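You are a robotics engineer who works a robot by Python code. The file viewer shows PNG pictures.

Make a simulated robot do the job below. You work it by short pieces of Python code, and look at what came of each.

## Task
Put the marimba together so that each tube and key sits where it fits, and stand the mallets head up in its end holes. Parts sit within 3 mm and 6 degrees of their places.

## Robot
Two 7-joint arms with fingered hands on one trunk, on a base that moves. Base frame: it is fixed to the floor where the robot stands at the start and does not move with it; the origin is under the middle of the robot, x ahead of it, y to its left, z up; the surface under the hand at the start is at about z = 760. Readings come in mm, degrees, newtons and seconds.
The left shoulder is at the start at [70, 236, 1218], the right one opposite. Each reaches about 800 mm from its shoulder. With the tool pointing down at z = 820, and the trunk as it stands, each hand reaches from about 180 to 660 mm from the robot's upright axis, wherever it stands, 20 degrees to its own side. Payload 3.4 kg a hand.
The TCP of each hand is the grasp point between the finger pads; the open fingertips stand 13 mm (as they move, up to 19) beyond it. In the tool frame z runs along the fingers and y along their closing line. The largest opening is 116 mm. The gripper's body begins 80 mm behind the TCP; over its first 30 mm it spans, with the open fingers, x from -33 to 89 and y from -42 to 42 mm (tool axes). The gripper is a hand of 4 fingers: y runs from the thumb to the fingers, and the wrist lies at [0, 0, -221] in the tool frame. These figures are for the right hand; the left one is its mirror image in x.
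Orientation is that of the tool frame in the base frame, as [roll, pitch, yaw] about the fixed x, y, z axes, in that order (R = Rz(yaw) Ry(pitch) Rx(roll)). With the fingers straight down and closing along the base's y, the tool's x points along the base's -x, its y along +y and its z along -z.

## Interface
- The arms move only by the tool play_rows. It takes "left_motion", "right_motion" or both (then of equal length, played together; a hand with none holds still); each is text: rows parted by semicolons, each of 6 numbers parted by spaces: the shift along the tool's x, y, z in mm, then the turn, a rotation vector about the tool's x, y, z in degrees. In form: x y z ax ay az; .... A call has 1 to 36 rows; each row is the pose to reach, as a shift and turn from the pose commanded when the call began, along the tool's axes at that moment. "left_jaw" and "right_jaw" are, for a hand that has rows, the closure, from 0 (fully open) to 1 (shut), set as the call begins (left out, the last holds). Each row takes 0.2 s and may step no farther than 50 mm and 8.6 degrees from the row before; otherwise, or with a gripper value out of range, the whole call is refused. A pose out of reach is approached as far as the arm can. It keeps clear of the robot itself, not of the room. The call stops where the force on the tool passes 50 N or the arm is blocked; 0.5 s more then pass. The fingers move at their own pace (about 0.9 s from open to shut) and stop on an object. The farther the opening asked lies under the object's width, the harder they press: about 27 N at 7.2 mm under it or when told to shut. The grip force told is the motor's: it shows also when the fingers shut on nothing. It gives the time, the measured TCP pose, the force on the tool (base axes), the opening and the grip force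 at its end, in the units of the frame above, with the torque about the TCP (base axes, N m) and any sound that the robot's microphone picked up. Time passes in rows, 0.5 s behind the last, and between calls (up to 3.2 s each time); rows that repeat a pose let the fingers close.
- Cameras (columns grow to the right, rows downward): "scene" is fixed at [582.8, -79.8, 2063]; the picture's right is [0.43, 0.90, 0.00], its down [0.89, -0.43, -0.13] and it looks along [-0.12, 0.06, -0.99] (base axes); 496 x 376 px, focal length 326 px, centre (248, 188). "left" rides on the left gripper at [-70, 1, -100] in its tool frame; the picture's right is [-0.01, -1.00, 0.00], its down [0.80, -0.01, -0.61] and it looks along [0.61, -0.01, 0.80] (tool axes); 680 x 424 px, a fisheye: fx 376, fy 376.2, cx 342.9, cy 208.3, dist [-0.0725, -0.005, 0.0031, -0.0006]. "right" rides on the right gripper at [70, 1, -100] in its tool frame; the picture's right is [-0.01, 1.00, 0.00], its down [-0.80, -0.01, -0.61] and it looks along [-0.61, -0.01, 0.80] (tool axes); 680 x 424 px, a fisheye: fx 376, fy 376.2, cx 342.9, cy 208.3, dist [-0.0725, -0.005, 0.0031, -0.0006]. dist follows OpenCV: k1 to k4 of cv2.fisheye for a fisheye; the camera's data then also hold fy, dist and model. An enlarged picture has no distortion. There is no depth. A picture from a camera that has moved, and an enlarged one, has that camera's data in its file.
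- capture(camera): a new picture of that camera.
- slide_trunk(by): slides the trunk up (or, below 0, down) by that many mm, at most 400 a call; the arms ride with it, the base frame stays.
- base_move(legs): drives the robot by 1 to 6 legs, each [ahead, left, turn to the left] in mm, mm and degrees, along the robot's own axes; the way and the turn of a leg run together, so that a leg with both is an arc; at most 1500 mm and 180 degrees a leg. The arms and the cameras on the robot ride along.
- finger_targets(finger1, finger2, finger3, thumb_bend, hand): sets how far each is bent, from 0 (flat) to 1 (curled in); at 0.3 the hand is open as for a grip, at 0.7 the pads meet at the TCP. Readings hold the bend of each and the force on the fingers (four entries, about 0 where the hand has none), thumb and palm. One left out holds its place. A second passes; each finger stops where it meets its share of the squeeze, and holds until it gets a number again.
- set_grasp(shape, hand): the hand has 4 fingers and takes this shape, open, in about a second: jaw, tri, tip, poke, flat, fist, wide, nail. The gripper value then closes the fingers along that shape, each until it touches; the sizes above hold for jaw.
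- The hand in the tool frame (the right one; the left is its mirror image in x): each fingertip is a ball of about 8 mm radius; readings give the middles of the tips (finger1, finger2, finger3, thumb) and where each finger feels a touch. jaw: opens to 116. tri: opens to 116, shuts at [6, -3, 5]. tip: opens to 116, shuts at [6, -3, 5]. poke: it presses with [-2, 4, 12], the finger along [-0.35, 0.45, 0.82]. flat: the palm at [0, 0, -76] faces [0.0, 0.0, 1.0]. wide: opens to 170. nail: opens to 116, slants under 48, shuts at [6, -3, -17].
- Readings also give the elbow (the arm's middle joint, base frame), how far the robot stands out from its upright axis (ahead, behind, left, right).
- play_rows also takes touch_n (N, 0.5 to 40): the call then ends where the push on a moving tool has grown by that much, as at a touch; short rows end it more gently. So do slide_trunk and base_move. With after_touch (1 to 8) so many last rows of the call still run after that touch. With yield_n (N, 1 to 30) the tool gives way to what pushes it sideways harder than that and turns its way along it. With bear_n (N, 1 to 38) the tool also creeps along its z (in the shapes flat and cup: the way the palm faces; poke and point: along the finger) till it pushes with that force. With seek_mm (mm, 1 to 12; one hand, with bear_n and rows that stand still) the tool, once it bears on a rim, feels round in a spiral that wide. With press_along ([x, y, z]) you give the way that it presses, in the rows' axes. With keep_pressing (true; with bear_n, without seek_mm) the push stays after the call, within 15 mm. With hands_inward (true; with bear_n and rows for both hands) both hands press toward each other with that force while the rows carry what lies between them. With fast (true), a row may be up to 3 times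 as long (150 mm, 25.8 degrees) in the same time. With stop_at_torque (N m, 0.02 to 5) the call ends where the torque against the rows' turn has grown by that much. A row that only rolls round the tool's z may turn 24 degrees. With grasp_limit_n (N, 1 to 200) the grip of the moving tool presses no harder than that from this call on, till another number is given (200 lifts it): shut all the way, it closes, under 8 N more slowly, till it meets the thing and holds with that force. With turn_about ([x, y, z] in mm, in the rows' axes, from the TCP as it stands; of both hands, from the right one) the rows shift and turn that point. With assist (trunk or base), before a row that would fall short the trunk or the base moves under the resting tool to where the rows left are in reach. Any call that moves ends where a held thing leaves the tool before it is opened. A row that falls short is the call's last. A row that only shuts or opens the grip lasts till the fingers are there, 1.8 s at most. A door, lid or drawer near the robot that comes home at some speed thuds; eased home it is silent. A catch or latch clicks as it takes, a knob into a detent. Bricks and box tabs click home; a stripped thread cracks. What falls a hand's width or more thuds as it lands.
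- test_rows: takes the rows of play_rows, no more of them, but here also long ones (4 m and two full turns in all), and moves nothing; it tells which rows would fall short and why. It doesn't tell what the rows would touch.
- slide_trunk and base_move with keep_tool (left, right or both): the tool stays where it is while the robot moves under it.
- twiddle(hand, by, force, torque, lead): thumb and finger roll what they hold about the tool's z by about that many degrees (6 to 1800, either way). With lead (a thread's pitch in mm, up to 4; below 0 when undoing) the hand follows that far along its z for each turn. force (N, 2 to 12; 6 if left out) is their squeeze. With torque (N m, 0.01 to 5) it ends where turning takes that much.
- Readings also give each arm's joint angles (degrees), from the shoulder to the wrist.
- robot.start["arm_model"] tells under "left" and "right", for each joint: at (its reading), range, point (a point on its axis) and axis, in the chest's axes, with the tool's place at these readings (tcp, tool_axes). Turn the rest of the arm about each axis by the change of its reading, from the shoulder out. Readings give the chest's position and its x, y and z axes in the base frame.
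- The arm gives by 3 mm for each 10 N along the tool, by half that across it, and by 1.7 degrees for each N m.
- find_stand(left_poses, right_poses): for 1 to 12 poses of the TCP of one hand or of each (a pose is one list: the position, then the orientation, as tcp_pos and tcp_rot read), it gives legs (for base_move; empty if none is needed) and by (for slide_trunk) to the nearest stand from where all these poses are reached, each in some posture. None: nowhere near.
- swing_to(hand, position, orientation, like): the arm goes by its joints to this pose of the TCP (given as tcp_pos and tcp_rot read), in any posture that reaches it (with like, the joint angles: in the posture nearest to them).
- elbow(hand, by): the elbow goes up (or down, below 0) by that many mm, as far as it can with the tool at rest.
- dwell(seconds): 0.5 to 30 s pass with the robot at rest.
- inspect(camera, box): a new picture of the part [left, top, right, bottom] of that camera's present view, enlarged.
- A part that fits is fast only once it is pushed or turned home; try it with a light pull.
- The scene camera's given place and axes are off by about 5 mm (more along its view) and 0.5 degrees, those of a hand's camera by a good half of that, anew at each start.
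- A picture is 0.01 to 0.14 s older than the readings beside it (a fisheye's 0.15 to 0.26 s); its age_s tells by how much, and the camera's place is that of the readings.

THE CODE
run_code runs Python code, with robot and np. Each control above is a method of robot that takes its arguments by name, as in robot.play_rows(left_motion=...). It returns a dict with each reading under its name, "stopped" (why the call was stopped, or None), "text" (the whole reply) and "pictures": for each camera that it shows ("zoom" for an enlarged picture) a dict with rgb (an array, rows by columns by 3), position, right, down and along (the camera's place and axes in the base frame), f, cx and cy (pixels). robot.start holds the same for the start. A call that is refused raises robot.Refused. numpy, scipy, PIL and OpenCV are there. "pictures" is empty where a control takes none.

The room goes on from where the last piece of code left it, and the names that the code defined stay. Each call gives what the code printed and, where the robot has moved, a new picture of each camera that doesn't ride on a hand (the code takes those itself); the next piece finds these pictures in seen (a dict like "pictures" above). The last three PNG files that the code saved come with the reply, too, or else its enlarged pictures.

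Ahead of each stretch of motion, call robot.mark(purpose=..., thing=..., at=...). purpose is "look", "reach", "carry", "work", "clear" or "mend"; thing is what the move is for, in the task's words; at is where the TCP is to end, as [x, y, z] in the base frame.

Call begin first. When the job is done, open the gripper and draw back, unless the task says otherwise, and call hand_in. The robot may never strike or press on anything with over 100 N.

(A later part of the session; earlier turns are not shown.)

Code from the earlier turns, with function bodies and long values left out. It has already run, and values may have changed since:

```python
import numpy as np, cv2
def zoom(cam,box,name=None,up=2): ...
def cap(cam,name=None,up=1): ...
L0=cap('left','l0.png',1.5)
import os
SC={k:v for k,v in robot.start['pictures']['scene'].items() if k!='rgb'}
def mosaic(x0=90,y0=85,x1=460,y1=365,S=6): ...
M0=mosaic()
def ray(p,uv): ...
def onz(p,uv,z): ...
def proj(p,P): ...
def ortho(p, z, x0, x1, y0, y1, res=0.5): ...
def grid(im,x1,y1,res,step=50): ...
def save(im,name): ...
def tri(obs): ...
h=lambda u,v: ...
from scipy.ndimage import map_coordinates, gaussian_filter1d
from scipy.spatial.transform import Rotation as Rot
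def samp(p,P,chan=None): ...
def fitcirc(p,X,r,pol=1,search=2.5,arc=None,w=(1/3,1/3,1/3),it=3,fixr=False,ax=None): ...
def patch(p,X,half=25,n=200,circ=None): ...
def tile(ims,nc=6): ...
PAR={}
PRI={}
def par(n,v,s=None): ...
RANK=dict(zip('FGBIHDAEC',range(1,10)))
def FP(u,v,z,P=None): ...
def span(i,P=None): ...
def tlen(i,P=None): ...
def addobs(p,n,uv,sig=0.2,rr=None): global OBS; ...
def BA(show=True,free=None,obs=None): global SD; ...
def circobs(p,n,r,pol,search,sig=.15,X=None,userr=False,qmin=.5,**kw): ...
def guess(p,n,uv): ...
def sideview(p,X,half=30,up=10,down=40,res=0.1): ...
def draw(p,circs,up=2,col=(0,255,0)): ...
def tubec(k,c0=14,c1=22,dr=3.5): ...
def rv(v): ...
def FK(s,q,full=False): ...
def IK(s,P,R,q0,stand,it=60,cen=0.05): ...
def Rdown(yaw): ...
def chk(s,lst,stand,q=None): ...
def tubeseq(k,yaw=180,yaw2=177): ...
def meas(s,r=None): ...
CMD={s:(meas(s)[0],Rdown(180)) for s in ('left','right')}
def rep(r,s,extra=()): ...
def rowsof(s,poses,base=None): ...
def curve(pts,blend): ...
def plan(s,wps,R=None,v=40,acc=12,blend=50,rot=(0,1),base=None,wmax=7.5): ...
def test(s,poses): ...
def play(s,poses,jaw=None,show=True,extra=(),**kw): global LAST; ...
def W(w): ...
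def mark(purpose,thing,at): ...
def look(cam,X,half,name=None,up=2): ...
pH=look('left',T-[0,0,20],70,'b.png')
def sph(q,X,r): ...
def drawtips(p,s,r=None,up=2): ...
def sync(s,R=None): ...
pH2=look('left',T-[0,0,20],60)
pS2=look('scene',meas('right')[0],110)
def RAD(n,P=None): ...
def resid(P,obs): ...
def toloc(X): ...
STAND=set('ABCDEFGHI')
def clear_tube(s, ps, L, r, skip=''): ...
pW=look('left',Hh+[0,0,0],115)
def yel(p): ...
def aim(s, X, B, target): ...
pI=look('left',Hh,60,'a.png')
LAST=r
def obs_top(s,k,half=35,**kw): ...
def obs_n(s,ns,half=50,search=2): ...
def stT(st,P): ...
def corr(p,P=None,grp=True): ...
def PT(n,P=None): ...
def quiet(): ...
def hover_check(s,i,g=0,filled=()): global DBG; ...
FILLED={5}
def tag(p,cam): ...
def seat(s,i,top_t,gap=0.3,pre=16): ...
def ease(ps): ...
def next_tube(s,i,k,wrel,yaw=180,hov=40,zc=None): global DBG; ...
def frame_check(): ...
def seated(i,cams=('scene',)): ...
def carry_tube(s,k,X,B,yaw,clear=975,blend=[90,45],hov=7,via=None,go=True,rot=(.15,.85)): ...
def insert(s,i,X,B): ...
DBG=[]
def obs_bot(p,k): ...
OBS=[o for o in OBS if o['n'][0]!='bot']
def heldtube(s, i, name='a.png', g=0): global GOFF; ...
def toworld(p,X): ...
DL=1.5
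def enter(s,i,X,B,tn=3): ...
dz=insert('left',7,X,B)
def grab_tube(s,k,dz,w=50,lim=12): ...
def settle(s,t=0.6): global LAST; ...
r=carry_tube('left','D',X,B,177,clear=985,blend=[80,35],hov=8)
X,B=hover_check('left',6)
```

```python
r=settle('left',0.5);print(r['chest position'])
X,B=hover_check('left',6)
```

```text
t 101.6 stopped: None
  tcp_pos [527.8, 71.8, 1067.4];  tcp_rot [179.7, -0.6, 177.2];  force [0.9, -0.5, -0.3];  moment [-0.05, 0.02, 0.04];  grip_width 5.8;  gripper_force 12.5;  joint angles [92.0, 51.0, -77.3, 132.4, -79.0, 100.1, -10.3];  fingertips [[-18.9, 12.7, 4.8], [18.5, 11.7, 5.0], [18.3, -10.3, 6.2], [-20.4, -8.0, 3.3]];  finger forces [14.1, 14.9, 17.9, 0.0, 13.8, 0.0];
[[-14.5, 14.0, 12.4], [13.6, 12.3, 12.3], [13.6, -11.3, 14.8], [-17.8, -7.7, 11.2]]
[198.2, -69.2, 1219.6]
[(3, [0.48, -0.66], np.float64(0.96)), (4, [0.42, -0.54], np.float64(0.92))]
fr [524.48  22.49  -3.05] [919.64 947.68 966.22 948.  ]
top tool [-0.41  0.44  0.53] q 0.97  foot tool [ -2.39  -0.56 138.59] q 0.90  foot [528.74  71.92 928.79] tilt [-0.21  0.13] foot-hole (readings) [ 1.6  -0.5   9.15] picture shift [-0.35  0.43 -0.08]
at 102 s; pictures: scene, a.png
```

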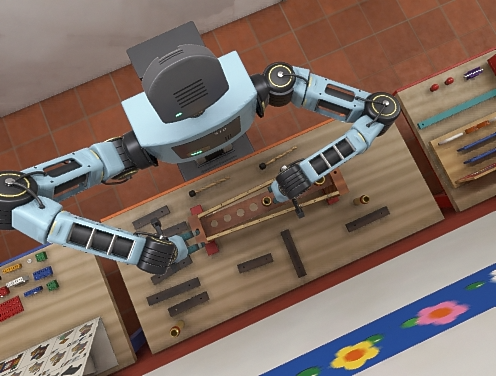

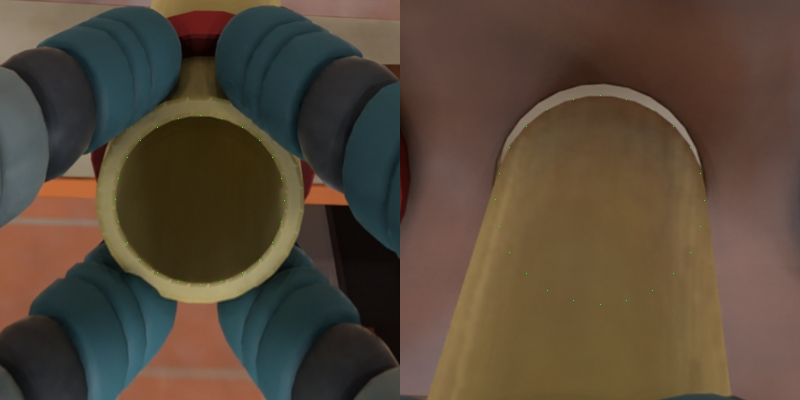

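```python
def camB(p):
    B=np.array([p['right'],p['down'],p['along']]).T;U,_,Vt=np.linalg.svd(B);return U@Vt
MLOG={'left':[],'right':[]}
def logmount(s,p,P,R): MLOG[s].append((R.T@(p['position']-P),R.T@camB(p)))
for s in ('left','right'):
    logmount(s,robot.start['pictures'][s],*meas(s,robot.start));logmount(s,robot.capture(camera=s)['pictures'][s],*meas(s))
E=lambda *a:Rot.from_euler('xyz',a,degrees=True).as_matrix()
logmount('left',pH,np.array([363.6,289.1,933.9]),E(180,-.1,-179.9));logmount('left',pH2,np.array([367.7,287.3,888.9]),E(180,0,-179.9))
logmount('left',pW,np.array([525.2,21.4,1061.2]),E(180,0,177.1));logmount('left',pI,np.array([525.3,24.8,940.5]),E(178.7,-.1,177.1))
for s in MLOG:
    for t,B in MLOG[s]: print(s,t.round(2),B.T.round(4).tolist())
def mount(s):
    sg=-1 if s=='left' else 1;t0=np.array([70.*sg,1,-100]);B0=Rot.from_matrix([b for _,b in MLOG[s]]).mean().as_matrix()
    c=PAR['cam_'+s];return t0+B0@c[:3],B0@rv(np.radians(c[3:]))
def truepose(s,p):
    q=corr(p);t,B=mount(s);R=camB(q)@B.T;return q['position']-R@t,R
p=look('left',PT(('hole',6)),40);Pt,Rt=truepose('left',p)
print(Pt.round(2),Rot.from_matrix(Rt).as_euler('xyz',degrees=True).round(2),meas('left')[0],CMD['left'][0].round(2),Rot.from_matrix(CMD['left'][1]).as_euler('xyz',degrees=True).round(2))
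quiet()
```

```text
left [ -69.03    1.68 -100.42] [[-0.0082, -1.0, -0.0003], [0.7958, -0.0064, -0.6055], [0.6055, -0.0052, 0.7958]]
left [-7.007e+01  9.000e-02 -9.894e+01] [[-0.0095, -1.0, 0.0024], [0.795, -0.009, -0.6065], [0.6065, -0.0039, 0.7951]]
left [-70.43   0.58 -97.92] [[-0.0083, -1.0, -0.0008], [0.7956, -0.0061, -0.6058], [0.6058, -0.0056, 0.7956]]
left [-70.1    1.78 -99.3 ] [[-0.0088, -1.0, 0.0005], [0.7951, -0.0073, -0.6065], [0.6065, -0.005, 0.7951]]
left [-69.45   0.71 -98.9 ] [[-0.0097, -1.0, 0.0004], [0.794, -0.008, -0.6079], [0.6078, -0.0056, 0.794]]
left [-69.84  -0.2  -99.75] [[-0.01, -0.9999, -0.0004], [0.7941, -0.0077, -0.6077], [0.6077, -0.0064, 0.7942]]
right [  69.6     0.85 -100.5 ] [[-0.0094, 1.0, 0.0004], [-0.7957, -0.0072, -0.6057], [-0.6056, -0.006, 0.7957]]
right [  70.38    0.58 -100.78] [[-0.0073, 1.0, -0.0023], [-0.7944, -0.0071, -0.6074], [-0.6074, -0.0026, 0.7944]]
[ 527.58   71.39 1066.24] [179.54  -0.63 177.18] [ 527.8   71.8 1067.4] [ 526.59   70.6  1066.57] [179.71  -0.63 177.  ]
at 102 s; pictures: z.png
```

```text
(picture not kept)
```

```python
def rigid(s,p,P,R):
    t,B=mount(s);q=dict(p);B=R@B;q.update(position=P+R@t,right=B[:,0],down=B[:,1],along=B[:,2]);return q
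TRUE={}
def heldtube(s,i,name='a.png',g=0,pose=None):
    P,R=pose or meas(s);TRUE[s]=(P,R);L=tlen(i)+DL;ri=PAR['tr'][0]+PAR['tr'][1]*(i-5);ro=ri+3.0
    q=rigid(s,look(s,P+R@[0,0,-g],40),P,R)
    X=P+R@[0,0,-g];aa=np.radians(np.arange(0,360,10));U=np.c_[np.cos(aa),np.sin(aa),0*aa]
    gx=np.arange(-8,8.1,.5);G=np.array([[x,y,0] for x in gx for y in gx])
    d=(samp(q,X+G[:,None,:]+U[None]*(ri+1))-samp(q,X+G[:,None,:]+U[None]*(ri-1))).mean(2)
    X=X+G[np.nan_to_num(np.clip(d,-25,25)).sum(1).argmax()]
    X,rr,ql=fitcirc(q,X,ri,1,1.2);X=q['position']+(X-q['position'])*ri/rr
    B=X+R@[0,0,L];qb=rigid(s,look(s,B,40),P,R);qy=yel(qb);d=qb['position']-B;a=np.degrees(np.arctan2(d[1],d[0]))
    aa=np.radians(np.linspace(a-80,a+80,40));U=np.c_[np.cos(aa),np.sin(aa),0*aa]
    gx=np.arange(-14,14.1,.5);G=np.array([[x,y,0] for x in gx for y in gx])
    ci=samp(qy,B+G[:,None,:]+U[None]*(ro-.8));co=samp(qy,B+G[:,None,:]+U[None]*(ro+.8))
    sc=np.nan_to_num(np.clip((ci-co)[...,0],-60,60)).sum(1);B=B+G[sc.argmax()]
    for it in range(3):
        ax=(X-B)/np.linalg.norm(X-B);Bz=X-ax*L;B=qb['position']+(B-qb['position'])*(Bz[2]-qb['position'][2])/(B[2]-qb['position'][2])
        e1=np.cross([0,1,0],ax);e1/=np.linalg.norm(e1);e2=np.cross(ax,e1)
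        X,rr,ql=fitcirc(q,X,ri,1,.8,ax=(e1,e2),it=2);X=q['position']+(X-q['position'])*ri/rr
        B,_,qlb=fitcirc(qy,B,ro,-1,.8,arc=(a-80,a+80),fixr=True,ax=(e1,e2),it=2)
    ax=(X-B)/np.linalg.norm(X-B)
    print('top tool',(R.T@(X-P)).round(2),'q %.2f'%ql,' foot tool',(R.T@(B-P)).round(2),'q %.2f'%qlb,'tilt',np.degrees(ax[:2]).round(2),'foot-hole',(B-PT(('hole',i))).round(2),'true-cmd',(P-CMD[s][0]).round(2),'true-read',(P-meas(s)[0]).round(2))
    save(np.hstack([patch(q,X,30,400,ri),patch(qb,B,30,400,ro)]),name)
    assert ql>.7 and qlb>.55,'poor fit'
    return X,B
def hover_check(s,i,g=0):
    global DBG
    DBG=[];Hh=PT(('hole',i));pW=look(s,Hh,115);got=[];logmount(s,pW,*meas(s));PRI[pW['grp']]=(np.zeros(6),np.array([.9]*3+[.13]*3))
    for j in range(max(1,i-4),min(9,i+4)+1):
        if j==i or j in FILLED: continue
        try: p=look(s,PT(('hole',j)),35) if abs(j-i)>2 else pW
        except Exception: continue
        d,rr,ql=circobs(p,('hole',j),RAD(('hole',j)),0,1.5,userr=True,qmin=.6);got.append((j,d[:2].round(2).tolist(),round(float(ql),2)))
    for sg in (-1,1):
        if abs(sg*258-50*(i-5))<270:
            try: d,rr,ql=circobs(look(s,PT(('mh',sg)),25),('mh',sg),5.65,1,2,qmin=.6,sig=.1);got.append(('mh',d[:2].round(2).tolist(),round(float(ql),2)))
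            except Exception: pass
    print(got)
    BA(False);print('fr',PAR['fr'].round(2),PAR['fz'].round(2))
    return heldtube(s,i,g=g,pose=truepose(s,pW))
def aim(s,X,B,target):
    P,R=TRUE[s];Pc,Rc=CMD[s];ax=(X-B)/np.linalg.norm(X-B);D=rv(np.cross(ax,[0,0,1]))
    return target+D@(P-B)+(Pc-P),D@Rc
GOFF=np.zeros(3)
def insert(s,i,X,B,**kw):
    P,R=TRUE[s];top_t=R.T@(X-P)
    r=enter(s,i,X,B)
    if r['stopped']: raise Exception('touched at entry')
    r=seat(s,i,top_t,**kw);P,R=meas(s);dz=(P+R@top_t)[2]-PT(('hole',i))[2]-22;print('collar gap',dz.round(2));return dz
def ease(ps,hold=2):
    (P0,R0),(P1,R1)=ps[-2],ps[-1];w=Rot.from_matrix(R0.T@R1).as_rotvec()
    return ps[:-1]+[(P0+(P1-P0)*f,R0@rv(w*f)) for f in (0.6,0.85,0.96,1.0)+(1.0,)*(hold-1)]
X,B=hover_check('left',6)
dz=insert('left',6,X,B)
assert dz<2.5
r=next_tube('left',6,'B',22)
frame_check();seated(6);cap('left','a.png',1.5)
```

```text
[(2, [0.05, 0.03], 0.97), (3, [0.07, 0.04], 0.96), (4, [0.04, 0.02], 0.9), ('mh', [0.13, 0.94], 0.91)]
fr [524.48  22.48  -3.06] [919.65 947.7  966.24 948.  ]
top tool [-0.36  1.22 -0.53] q 1.00  foot tool [-2.2800e+00 -1.1000e-01  1.3754e+02] q 0.90 tilt [-0.17  0.18] foot-hole [ 1.01 -0.26  8.54] true-cmd [ 0.73  0.78 -0.83] true-read [-0.48 -0.42 -1.66]
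t 103.7 stopped: None
  tcp_pos [526.9, 70.8, 1046.4];  tcp_rot [179.7, -0.7, 177.2];  force [-1.1, -0.1, -0.2];  moment [-0.01, 0.03, -0.03];  grip_width 5.5;  gripper_force 12.1;  joint angles [89.5, 51.3, -79.3, 133.3, -82.6, 98.2, -10.4];  finger forces [14.5, 15.4, 19.2, 0.0, 14.0, 0.0];
  > left joints allow a turn about the tool's z of: [160.0, -180.0]
cmd-meas [-0.91 -0.37 -1.36]
pre [ 0.78  0.29 16.09] [-0.8, -0.3, -1.0] None
t 107.5 stopped: stopped in row 5 (left hand): the force on the tool changed by as much as was asked; the commanded pose now lies on the row's line, as far along as the tool got
  tcp_pos [527.1, 70.4, 942.3];  tcp_rot [179.7, -0.7, 177.2];  force [-0.2, -0.3, 1.4];  moment [-0.01, 0.03, 0.0];  grip_width 5.5;  gripper_force 12.0;  joint angles [80.8, 52.0, -92.6, 133.1, -100.4, 87.2, -11.3];  finger forces [14.5, 15.7, 20.2, 0.0, 14.3, 0.1];
  > left joints allow a turn about the tool's z of: [160.0, -180.0]
  > stopped in row 5 (left hand): the force on the tool changed by as much as was asked; the commanded pose now lies on the row's line, as far along as the tool got
from goal [ 0.38 -0.81  1.79]
collar gap 1.19
test: every row is in reach
left fingertips at the last pose, as now bent (base frame): [[691.0, 381.0, 905.0], [653.0, 382.0, 905.0], [653.0, 343.0, 905.0], [691.0, 343.0, 906.0]]
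t 112.6 stopped: None
  tcp_pos [671.0, 362.2, 910.1];  tcp_rot [-179.7, -0.1, -179.9];  force [-0.7, 0.9, -0.1];  moment [0.01, -0.03, -0.02];  grip_width 23.1;  gripper_force 0.0;  joint angles [75.7, 71.8, -87.6, 87.6, -93.8, 78.6, -73.8];
  > left joints allow a turn about the tool's z of: [90.0, -240.0]
left B [ 2.2  -1.57  0.  ] -1.0 0.33
[673.03 361.08 871.1 ]
frame [([-0.14, -0.07], np.float64(0.54)), ([-0.04, -0.01], np.float64(0.98))]
seated 6 scene [-0.99 -0.61] -0.01 0.97
at 115 s; pictures: scene, a.png
```

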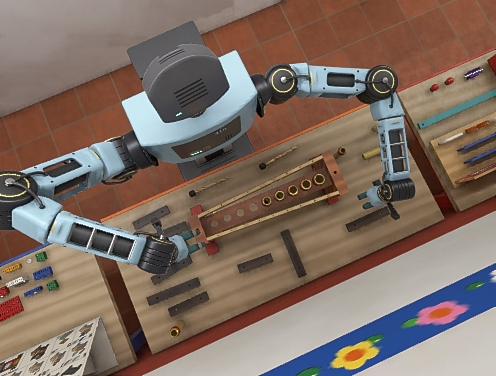

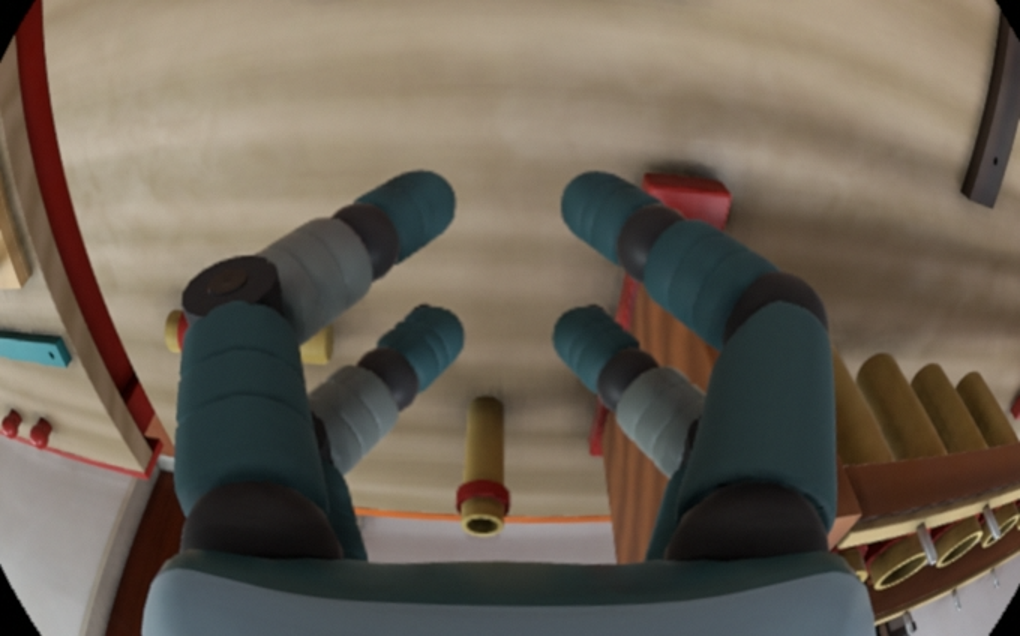

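```python
print(LAST['text'])
pa=zoom('scene',[325,105,425,215],'a.png')
pb=tag(zoom('left',[60,170,300,330],'b.png'),'left')
pc=zoom('right',[560,100,680,260],'c.png')
```

```text
t: 112.6
left_tcp_pos: [671.0, 362.2, 910.1]
left_tcp_rot: [-179.7, -0.1, -179.9]
left_force: [-0.7, 0.9, -0.1]
left_moment: [0.01, -0.03, -0.02]
left_grip_width: 23.1
left_gripper_force: 0.0
left_shape: jaw
left_bend: [0.62, 0.63, 0.62, 0.62]
left_finger forces: [0.0, 0.0, 0.1, 0.0, 0.1, 0.0]
left_fingertips: [[-18.6, 18.9, 5.4], [18.9, 18.8, 4.9], [18.8, -19.2, 5.8], [-19.2, -19.1, 4.0]]
left_joint angles: [75.7, 71.8, -87.6, 87.6, -93.8, 78.6, -73.8]
left_elbow: [375.9, 420.1, 1195.0]
right_tcp_pos: [549.1, -279.9, 1133.7]
right_tcp_rot: [180.0, -0.1, 179.9]
right_force: [-0.4, -0.4, 0.8]
right_moment: [-0.01, 0.0, 0.0]
right_grip_width: 115.9
right_gripper_force: 0.0
right_shape: jaw
right_bend: [0.3, 0.3, 0.3, 0.3]
right_finger forces: [0.1, 0.0, 0.0, 0.0, 0.0, 0.0]
right_fingertips: [[19.5, 66.0, 5.0], [-19.0, 66.3, 4.4], [-19.0, -66.6, 4.9], [18.2, -66.0, 5.7]]
right_joint angles: [-9.6, 137.5, 28.7, 126.5, -44.0, 72.9, 135.9]
right_elbow: [324.2, -478.7, 1424.4]
left joints allow a turn about the tool's z of: [90.0, -240.0]
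trunk travel left (down, up): [-726.0, 214.0]
robot x, y, heading: [192.2, -69.3, -0.1]
stands out: [571.0, 263.0, 546.0, 484.0]
chest position: [198.2, -69.0, 1221.1]
chest axes: [[1.0, 0.0001, -0.0021], [-0.0001, 1.0, -0.0007], [0.0021, 0.0007, 1.0]]
at 116 s; pictures: a.png, b.png, c.png
```

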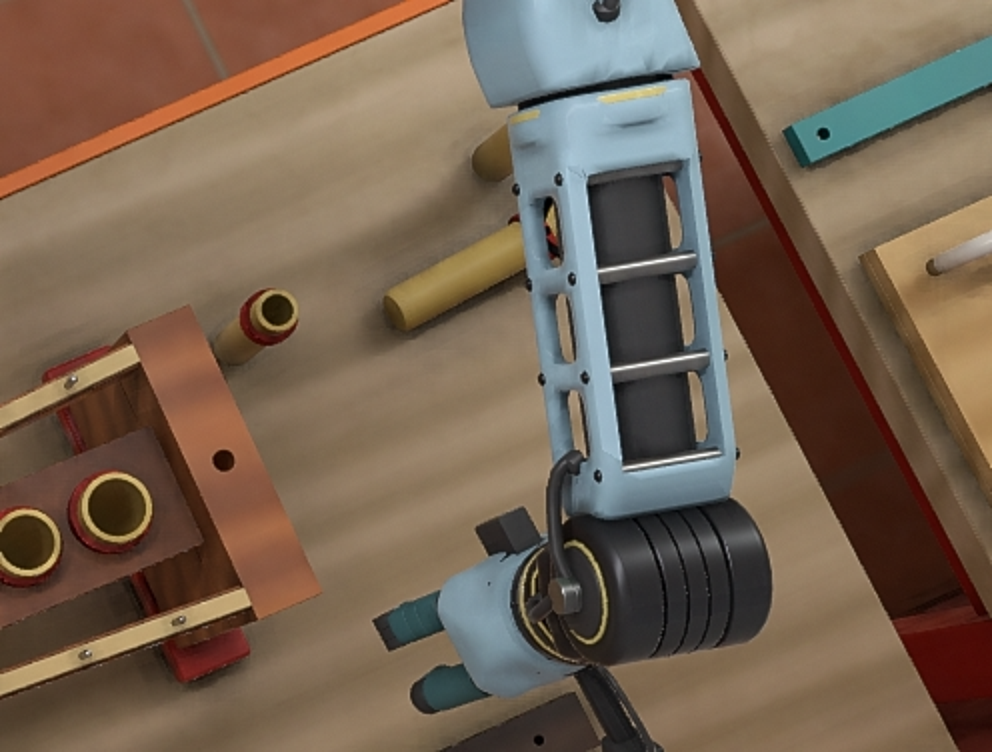

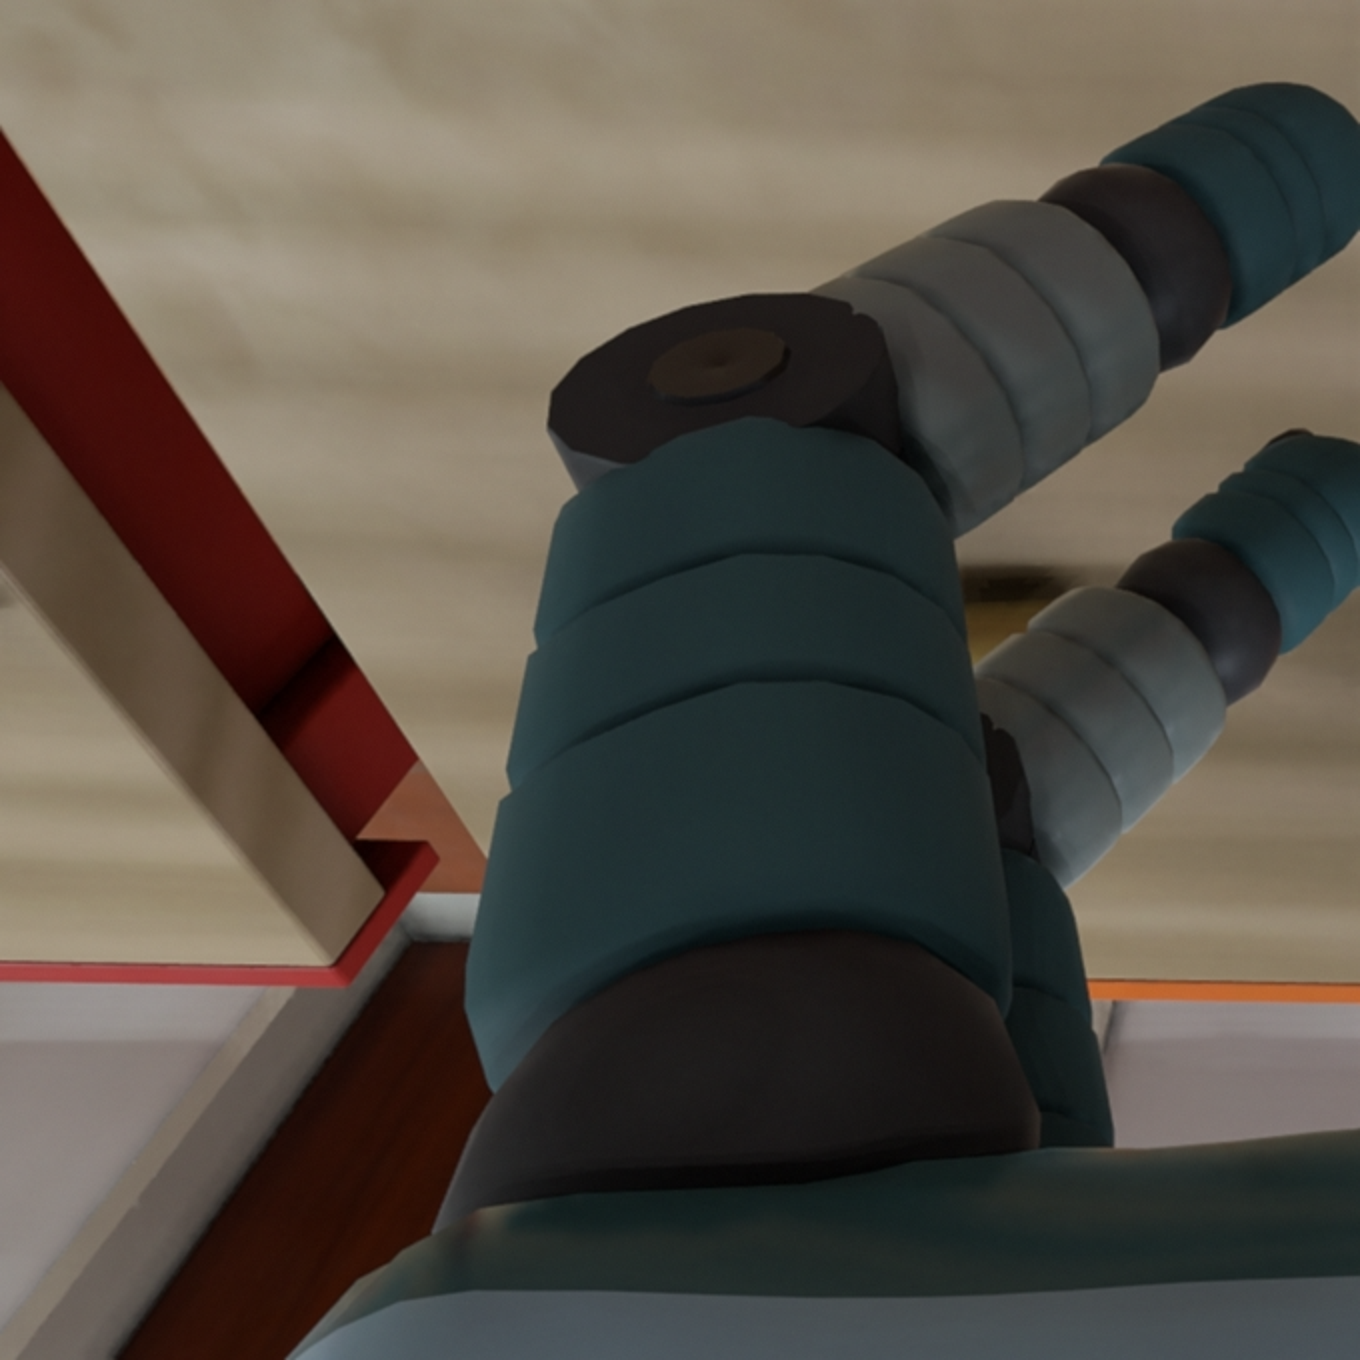

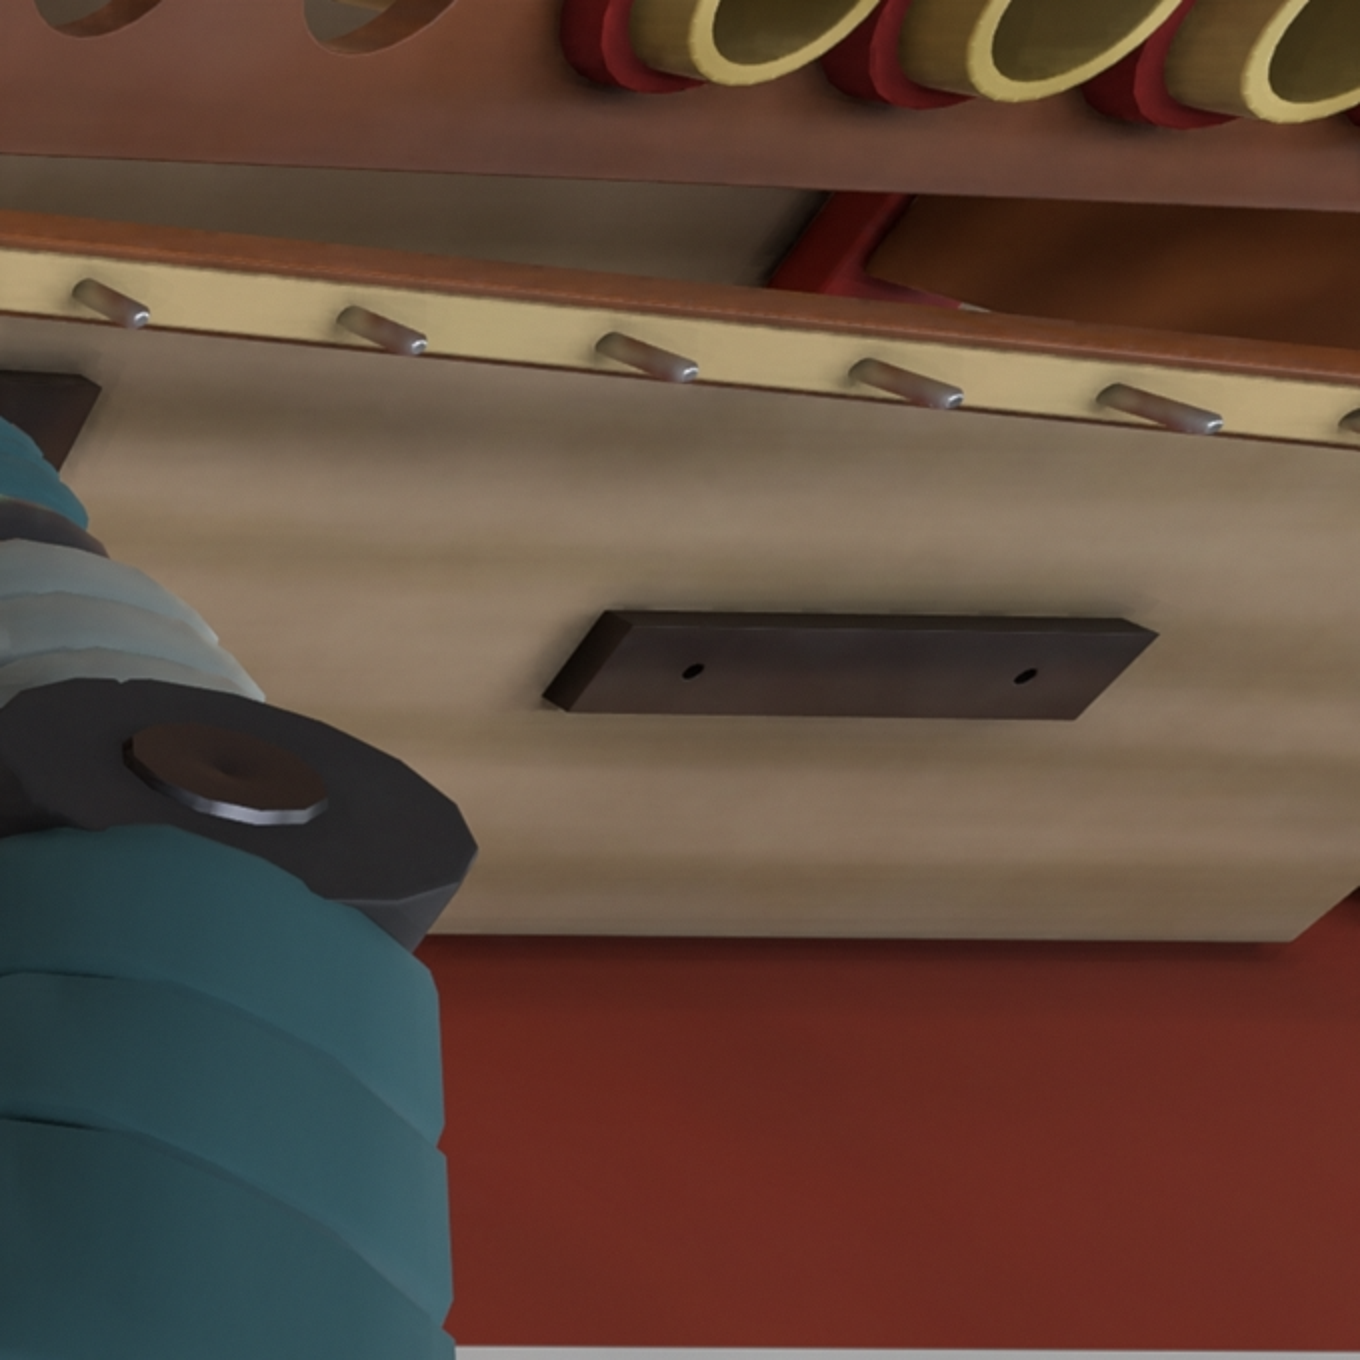

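```python
import glob
fs=sorted(glob.glob('*.png'),key=os.path.getmtime);print(len(fs),fs[-45:])
print([f for f in fs if 'scene' in f][-8:])
pa=zoom('scene',[325,105,425,215],'a.png')
```

```text
15 ['f1.png', 'f2.png', 't1.png', 'l0.png', 'r0.png', 'k1.png', 'o.png', 'm0.png', 'r1.png', 'r2.png', 'r3.png', 'z.png', 'a.png', 'b.png', 'c.png']
[]
at 116 s; pictures: a.png
```

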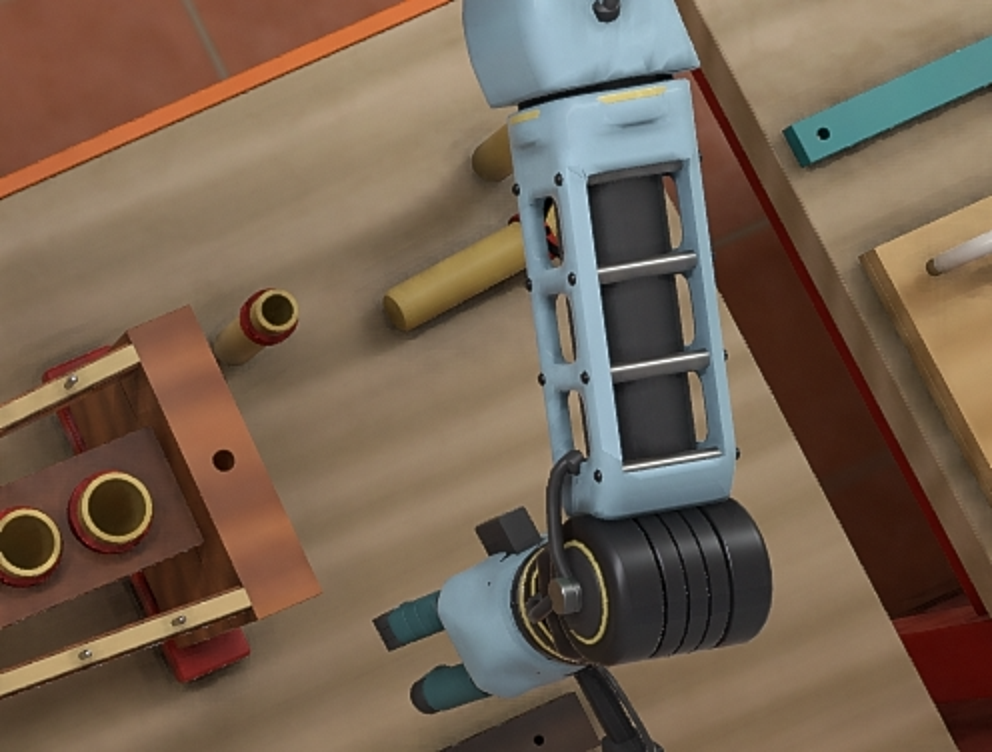

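```python
OBS=[o for o in OBS if not(o['n']==('top','B') and o['p']['cam']=='left')];STAND.discard('B')
R1=tag(cap('right'),'right');q=corr(R1);S0=tag(dict(SC,rgb=seen['scene']['rgb']),'scene');qs=corr(M0)
# red/white line on the wall: search x,z along the right camera's ray that also shows the edge in the scene mosaic
def edge_t(q,y,x,zs):
    c=samp(q,np.c_[np.full(len(zs),x),np.full(len(zs),y),zs]);g=np.nan_to_num(gaussian_filter1d(c[:,1],3,order=1));return zs[g.argmax()]
zs=np.arange(800,1200,.5)
for y in (-330,-200):
    for x in (860,880,900,920,940): print(y,x,edge_t(q,y,x,zs),edge_t(qs,y,x,zs))
print(PT(('top','I')))
st=(198,-69,0,1220)
for yaw in (180,270,360):
    T=PT(('top','I'));Hh=PT(('hole',4))
    chk('right',[('hov',T+[0,0,40],yaw),('pick',T-[0,0,13],yaw),('up',T+[-60,20,150],yaw),('up2',[650,-200,1090],(yaw+357)/2 if yaw>200 else 177),('over',Hh+[0,0,170],357 if yaw>200 else 177),('in',Hh+[0,0,14],357 if yaw>200 else 177)],st,[80,70,90,60,90,80,100-(yaw-360)*-1 if 0 else 100+(360-yaw)-(360 if yaw<300 else 0)])
```

```text
-330 860 952.5 967.5
-330 880 937.5 889.5
-330 900 923.0 811.5
-330 920 908.0 990.0
-330 940 893.5 825.0
-200 860 955.5 982.5
-200 880 940.5 904.0
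-200 900 926.0 826.0
-200 920 911.0 1040.5
-200 940 896.0 1049.5
[ 794.42805026 -467.06173016  880.1125734 ]
hov      [ 794 -467  920] err 0.0 marg 18 [82 -5 93 42 92 82 53] elbow [ 538 -308 1184]
pick     [ 794 -467  867] err 0.0 marg 22 [77 -1 94 34 94 77 57] elbow [ 532 -328 1158]
up       [ 734 -447 1030] err 0.2 marg 0 [ 97 -23  95  76  83  90  38] elbow [ 527 -224 1250]
up2      [ 650 -200 1090] err 193.1 marg 0 [160 -23 147 113  50  65  70] elbow [ 376 -212 1454]
over     [ 522  -27 1090] err 383.6 marg 0 [170 -23 147 144  74  68  83] elbow [ 333 -212 1470]
in       [522 -27 934] err 485.5 marg 0 [170 -23 147 144  92  39  51] elbow [ 333 -212 1470]
hov      [ 794 -467  920] err 0.0 marg 18 [ 82  -5  93  42  92  82 -37] elbow [ 538 -308 1184]
pick     [ 794 -467  867] err 0.0 marg 22 [ 77  -1  94  34  94  77 -33] elbow [ 532 -328 1158]
up       [ 734 -447 1030] err 0.3 marg 0 [ 97 -23  95  76  83  90 -52] elbow [ 527 -224 1250]
up2      [ 650 -200 1090] err 193.1 marg 0 [160 -23 147 113  50  65 -67] elbow [ 376 -212 1454]
over     [ 522  -27 1090] err 383.6 marg 0 [170 -23 147 144  74  68 -97] elbow [ 333 -212 1470]
in       [522 -27 934] err 485.6 marg 0 [ 170  -23  147  144   92   39 -129] elbow [ 333 -212 1470]
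hov      [ 794 -467  920] err 210.6 marg 0 [ 83  -6  95  43  90  81 172] elbow [ 538 -306 1187]
pick     [ 794 -467  867] err 222.8 marg 0 [ 78  -2  98  35  90  76 172] elbow [ 533 -325 1162]
up       [ 734 -447 1030] err 157.4 marg 0 [ 92 -23  87  76  89  94 172] elbow [ 528 -224 1230]
up2      [ 650 -200 1090] err 330.0 marg 0 [ 66 -23  29  93  83 115 172] elbow [ 511 -211 1141]
over     [ 522  -27 1090] err 609.7 marg 0 [ 93 -23  -3  21  39 115 172] elbow [ 515 -197 1261]
in       [522 -27 934] err 487.1 marg 0 [ 27 -23  -9  97  78 115 172] elbow [ 405 -194 1011]
at 116 s; pictures: none, as the robot has not moved
```

```python
for yaw in (180,270):
    T=PT(('top','I'));Hh=PT(('hole',4));y2=177 if yaw==180 else 357
    print(yaw);chk('right',[('hov',T+[0,0,40],yaw),('pick',T-[0,0,13],yaw),('up',T+[-60,20,150],yaw),('up2',[650,-200,1090],(yaw+y2)/2),('over',Hh+[0,0,170],y2),('in',Hh+[0,0,14],y2),('key',[529,-383,775],274)],st,[80,50,-90,50,-90,80,110 if yaw==180 else 20])
Pr=meas('right')[0]
p=look('scene',Pr+[0,0,160],190);q=corr(p)
save(draw(q,[(Pr+[0,0,221],r) for r in (40,50,60)]+[(Pr+[0,0,100],r) for r in (45,89)]),'a.png')
Pl=meas('left')[0]
p=look('scene',Pl+[0,0,160],190);q=corr(p)
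save(draw(q,[(Pl+[0,0,221],r) for r in (40,50,60)]+[(Pl+[0,0,100],r) for r in (45,89)]),'b.png')
print(proj(corr(tag(dict(R1),'right')),Pl+[0,0,150]))
```

```text
180
hov      [ 794 -467  920] err 0.0 marg 34 [ 82  39 -90  42 -90  81  93] elbow [ 493 -455 1187]
pick     [ 794 -467  867] err 0.0 marg 32 [ 76  34 -90  34 -90  76  89] elbow [ 500 -435 1162]
up       [ 734 -447 1030] err 0.0 marg 22 [ 95  57 -92  76 -88  93 109] elbow [ 438 -518 1235]
up2      [ 650 -200 1090] err 0.0 marg 19 [110  39 -98 102 -74  91 153] elbow [ 483 -455 1296]
over     [ 522  -27 1090] err 0.0 marg 7 [ 148    0 -121  107  -32   59  165] elbow [ 422 -282 1445]
in       [522 -27 934] err 0.0 marg 3 [ 139  -20 -137  109  -28   32  162] elbow [ 444 -194 1398]
key      [ 529 -383  775] err 0.0 marg 25 [  78   73 -122  116 -116   54   49] elbow [ 365 -559 1184]
270
hov      [ 794 -467  920] err 0.0 marg 34 [ 82  39 -90  42 -90  81   3] elbow [ 493 -455 1187]
pick     [ 794 -467  867] err 0.0 marg 32 [ 76  34 -90  34 -90  76  -1] elbow [ 500 -435 1162]
up       [ 734 -447 1030] err 0.0 marg 22 [ 95  57 -92  76 -88  93  19] elbow [ 438 -518 1235]
up2      [ 650 -200 1090] err 0.0 marg 22 [107  39 -95 102 -76  93  19] elbow [ 486 -456 1286]
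over     [ 522  -27 1090] err 0.0 marg 29 [112  12 -92 107 -69  86   8] elbow [ 519 -332 1322]
in       [522 -27 934] err 0.0 marg 32 [  96    9 -107  109  -89   73   12] elbow [ 539 -319 1243]
key      [ 529 -383  775] err 0.0 marg 28 [  71   74 -114  116 -117   56   48] elbow [ 358 -560 1177]
[[746.42419455 231.22605093]]
at 116 s; pictures: a.png, b.png
```

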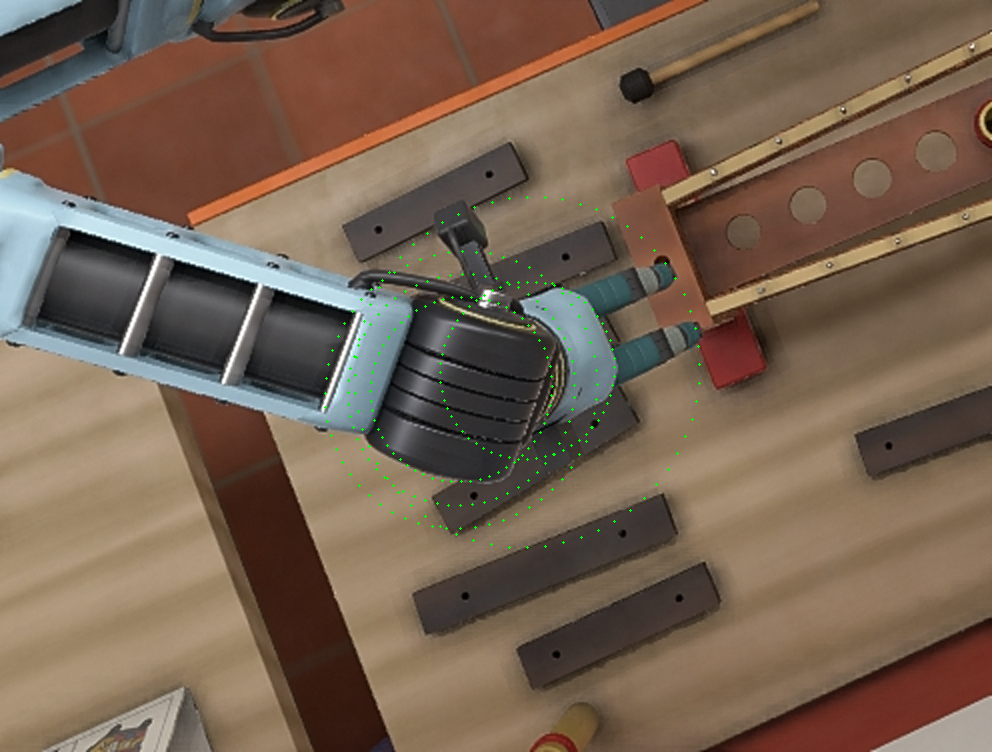

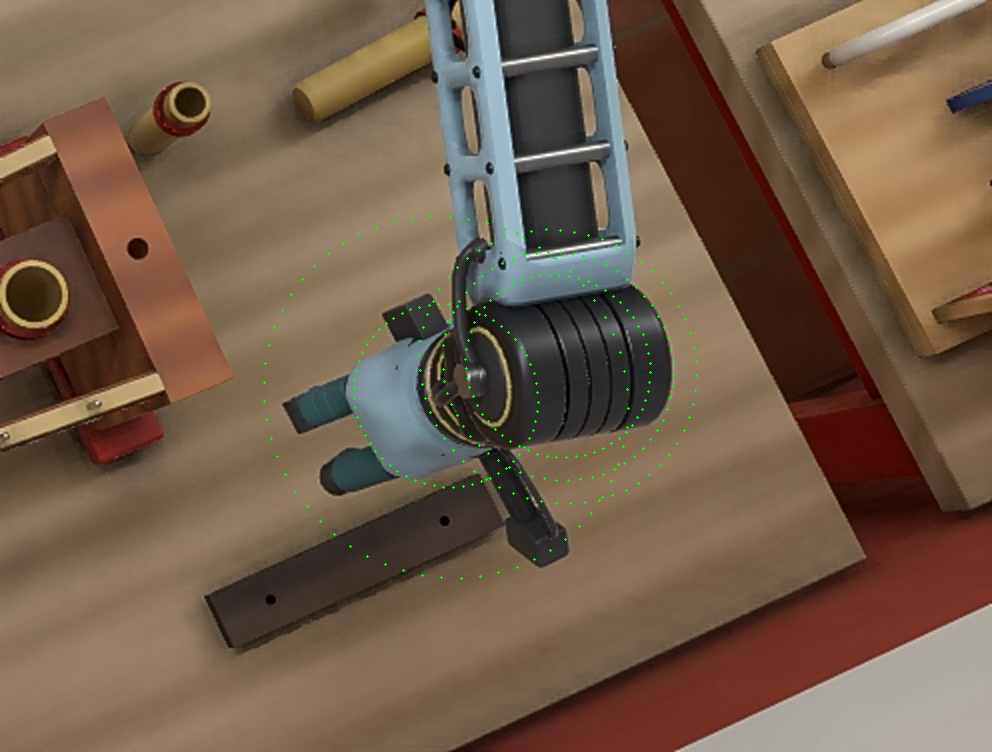

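```python
for z in (100,130,160): print(z,(onz(q,[h(383,315),h(425,293),h(440,325),h(403,340)],Pl[2]+z)-Pl).round(0).tolist())
q2=corr(pS2)
for z in (100,130,160): print('R',z,(onz(q2,[h(412,412),h(465,398),h(520,482),h(478,502)],1133+z)-[353.1,-211.3,1133]).round(0).tolist())
ql=rigid('left',L0,np.zeros(3),np.eye(3))
for nm,uv in (('48',(150,305)),('48r',(860,335)),('26',(177,300)),('26r',(832,330)),('2',(226,300)),('116',(130,320))):
    d=ray(ql,np.array(uv)/1.5)[0]
    print(nm,[(ql['position']+d*(x-ql['position'][0])/d[0]).round(0).tolist() for x in (-30,-25,-19)])
```

```text
100 [[-48.0, -9.0, 100.0], [-49.0, 15.0, 100.0], [-32.0, 14.0, 100.0], [-33.0, -6.0, 100.0]]
130 [[-50.0, -21.0, 130.0], [-50.0, 2.0, 130.0], [-33.0, 1.0, 130.0], [-35.0, -18.0, 130.0]]
160 [[-51.0, -33.0, 160.0], [-51.0, -11.0, 160.0], [-35.0, -12.0, 160.0], [-36.0, -30.0, 160.0]]
R 100 [[24.0, -10.0, 100.0], [27.0, 4.0, 100.0], [52.0, 8.0, 100.0], [52.0, -4.0, 100.0]]
R 130 [[31.0, -4.0, 130.0], [34.0, 9.0, 130.0], [59.0, 12.0, 130.0], [59.0, 1.0, 130.0]]
R 160 [[39.0, 1.0, 160.0], [41.0, 13.0, 160.0], [65.0, 17.0, 160.0], [65.0, 6.0, 160.0]]
48 [[-30.0, 55.0, -48.0], [-25.0, 62.0, -41.0], [-19.0, 69.0, -33.0]]
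48r [[-30.0, -49.0, -54.0], [-25.0, -55.0, -48.0], [-19.0, -62.0, -41.0]]
26 [[-30.0, 50.0, -47.0], [-25.0, 56.0, -40.0], [-19.0, 63.0, -32.0]]
26r [[-30.0, -45.0, -53.0], [-25.0, -50.0, -47.0], [-19.0, -56.0, -40.0]]
2 [[-30.0, 40.0, -47.0], [-25.0, 45.0, -40.0], [-19.0, 51.0, -32.0]]
116 [[-30.0, 57.0, -52.0], [-25.0, 64.0, -45.0], [-19.0, 72.0, -38.0]]
at 116 s; pictures: none, as the robot has not moved
```

```python
def simswing(s,q0,q1,st,n=11):
    for f in np.linspace(0,1,n):
        qq=np.array(q0)*(1-f)+np.array(q1)*f;P,Q,pts,axs=FK(s,qq,True);o=np.array([st[0],st[1],st[3]])
        print('%.1f'%f,'tcp',(P+o).round(0),'z',Q[:,2].round(2),'wrist',(pts[5]+o).round(0),'elbow',(pts[3]+o).round(0))
q0=LAST['right_joint angles']
for tgt in ([775,-465,975],[740,-455,1010]):
    q1=IK('right',tgt,Rdown(180),[82,39,-90,42,-90,81,93],st)[0];print(q1.round(0));simswing('right',q0,q1,st)
```

```text
[ 88.  47. -92.  57. -89.  87.  99.]
0.0 tcp [ 546. -280. 1134.] z [ 0.  0. -1.] wrist [ 545. -281. 1356.] elbow [ 325. -479. 1424.]
0.1 tcp [ 589. -346. 1165.] z [ 0.14  0.09 -0.99] wrist [ 558. -367. 1383.] elbow [ 292. -514. 1397.]
0.2 tcp [ 612. -414. 1175.] z [ 0.24  0.17 -0.96] wrist [ 560. -452. 1387.] elbow [ 270. -542. 1360.]
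0.3 tcp [ 626. -472. 1161.] z [ 0.3   0.24 -0.92] wrist [ 559. -525. 1366.] elbow [ 261. -562. 1317.]
0.4 tcp [ 637. -511. 1126.] z [ 0.32  0.3  -0.9 ] wrist [ 567. -578. 1325.] elbow [ 267. -575. 1273.]
0.5 tcp [ 653. -526. 1080.] z [ 0.3   0.36 -0.89] wrist [ 587. -605. 1276.] elbow [ 286. -579. 1233.]
0.6 tcp [ 673. -520. 1032.] z [ 0.24  0.39 -0.89] wrist [ 619. -607. 1229.] elbow [ 317. -574. 1203.]
0.7 tcp [ 696. -500.  992.] z [ 0.16  0.39 -0.91] wrist [ 660. -586. 1193.] elbow [ 356. -562. 1185.]
0.8 tcp [ 720. -479.  966.] z [ 0.08  0.33 -0.94] wrist [ 702. -551. 1175.] elbow [ 398. -543. 1180.]
0.9 tcp [ 746. -465.  959.] z [ 0.02  0.2  -0.98] wrist [ 742. -508. 1176.] elbow [ 438. -517. 1190.]
1.0 tcp [ 775. -465.  975.] z [ 0.  0. -1.] wrist [ 775. -465. 1196.] elbow [ 471. -487. 1213.]
[ 93.  56. -92.  73. -89.  91. 107.]
0.0 tcp [ 546. -280. 1134.] z [ 0.  0. -1.] wrist [ 545. -281. 1356.] elbow [ 325. -479. 1424.]
0.1 tcp [ 580. -343. 1161.] z [ 0.12  0.07 -0.99] wrist [ 554. -359. 1381.] elbow [ 290. -511. 1401.]
0.2 tcp [ 598. -405. 1171.] z [ 0.21  0.14 -0.97] wrist [ 552. -435. 1386.] elbow [ 266. -538. 1367.]
0.3 tcp [ 607. -456. 1161.] z [ 0.26  0.2  -0.95] wrist [ 550. -500. 1371.] elbow [ 254. -558. 1327.]
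0.4 tcp [ 617. -490. 1135.] z [ 0.27  0.26 -0.92] wrist [ 556. -548. 1339.] elbow [ 256. -572. 1287.]
0.5 tcp [ 630. -503. 1099.] z [ 0.26  0.32 -0.91] wrist [ 572. -574. 1301.] elbow [ 272. -578. 1250.]
0.6 tcp [ 647. -500. 1061.] z [ 0.21  0.35 -0.91] wrist [ 601. -578. 1263.] elbow [ 299. -578. 1220.]
0.7 tcp [ 669. -485. 1029.] z [ 0.15  0.35 -0.93] wrist [ 636. -562. 1234.] elbow [ 333. -571. 1203.]
0.8 tcp [ 691. -467. 1008.] z [ 0.08  0.3  -0.95] wrist [ 675. -532. 1218.] elbow [ 372. -558. 1198.]
0.9 tcp [ 715. -455. 1000.] z [ 0.02  0.18 -0.98] wrist [ 710. -494. 1218.] elbow [ 409. -539. 1207.]
1.0 tcp [ 740. -455. 1010.] z [ 0.  0. -1.] wrist [ 740. -455. 1231.] elbow [ 441. -516. 1228.]
at 116 s; pictures: none, as the robot has not moved
```

```python
T=PT(('top','I'));tgt=[780,-466,965]
q1=IK('right',tgt,Rdown(180),[82,39,-90,42,-90,81,93],st)[0]
mark('reach','tube 4',T-[0,0,11.5])
r=robot.swing_to(hand='right',position=tgt,orientation=[180,0,180],like=[float(round(x,1)) for x in q1]);LAST=r;rep(r,'right')
CMD['right']=(np.array(tgt,float),Rdown(180))
assert not r['stopped'] and np.linalg.norm(meas('right')[0]-tgt)<5
ps=ease(plan('right',[T+[-2,0,32]],v=20,acc=8));test('right',ps)
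r=play('right',ps,jaw=W(46))
DBG=[];p=obs_top('right','I');logmount('right',p,*meas('right'));BA(False);print(PT(('top','I')).round(2),truepose('right',p)[0]-CMD['right'][0])
save(drawtips(look('right',T,75),'right'),'a.png');cap('right','b.png',1.5)
```

```text
t 119.5 stopped: None
  tcp_pos [780.8, -467.3, 965.4];  tcp_rot [-180.0, 0.2, 180.0];  force [0.5, -0.2, 0.6];  moment [-0.01, 0.0, 0.01];  grip_width 115.9;  gripper_force 0.0;  joint angles [85.4, 47.3, -88.4, 56.5, -91.6, 86.6, 99.2];
test: every row is in reach
right fingertips at the last pose, as now bent (base frame): [[773.0, -401.0, 907.0], [811.0, -401.0, 907.0], [811.0, -533.0, 907.0], [773.0, -533.0, 907.0]]
t 121.6 stopped: None
  tcp_pos [791.8, -465.8, 910.8];  tcp_rot [179.9, 0.1, 180.0];  force [0.8, 0.1, -0.1];  moment [-0.02, 0.03, -0.02];  grip_width 45.8;  gripper_force 0.1;  joint angles [80.1, 41.2, -88.7, 46.1, -91.7, 80.9, 94.9];
  > right joints allow a turn about the tool's z of: [70.0, -260.0]
right I [-0.04 -0.38  0.  ] 0.01 1.0
[ 794.34 -467.15  880.12] [-0.12925414 -0.51803305 -0.78396854]
at 122 s; pictures: scene, a.png, b.png
```

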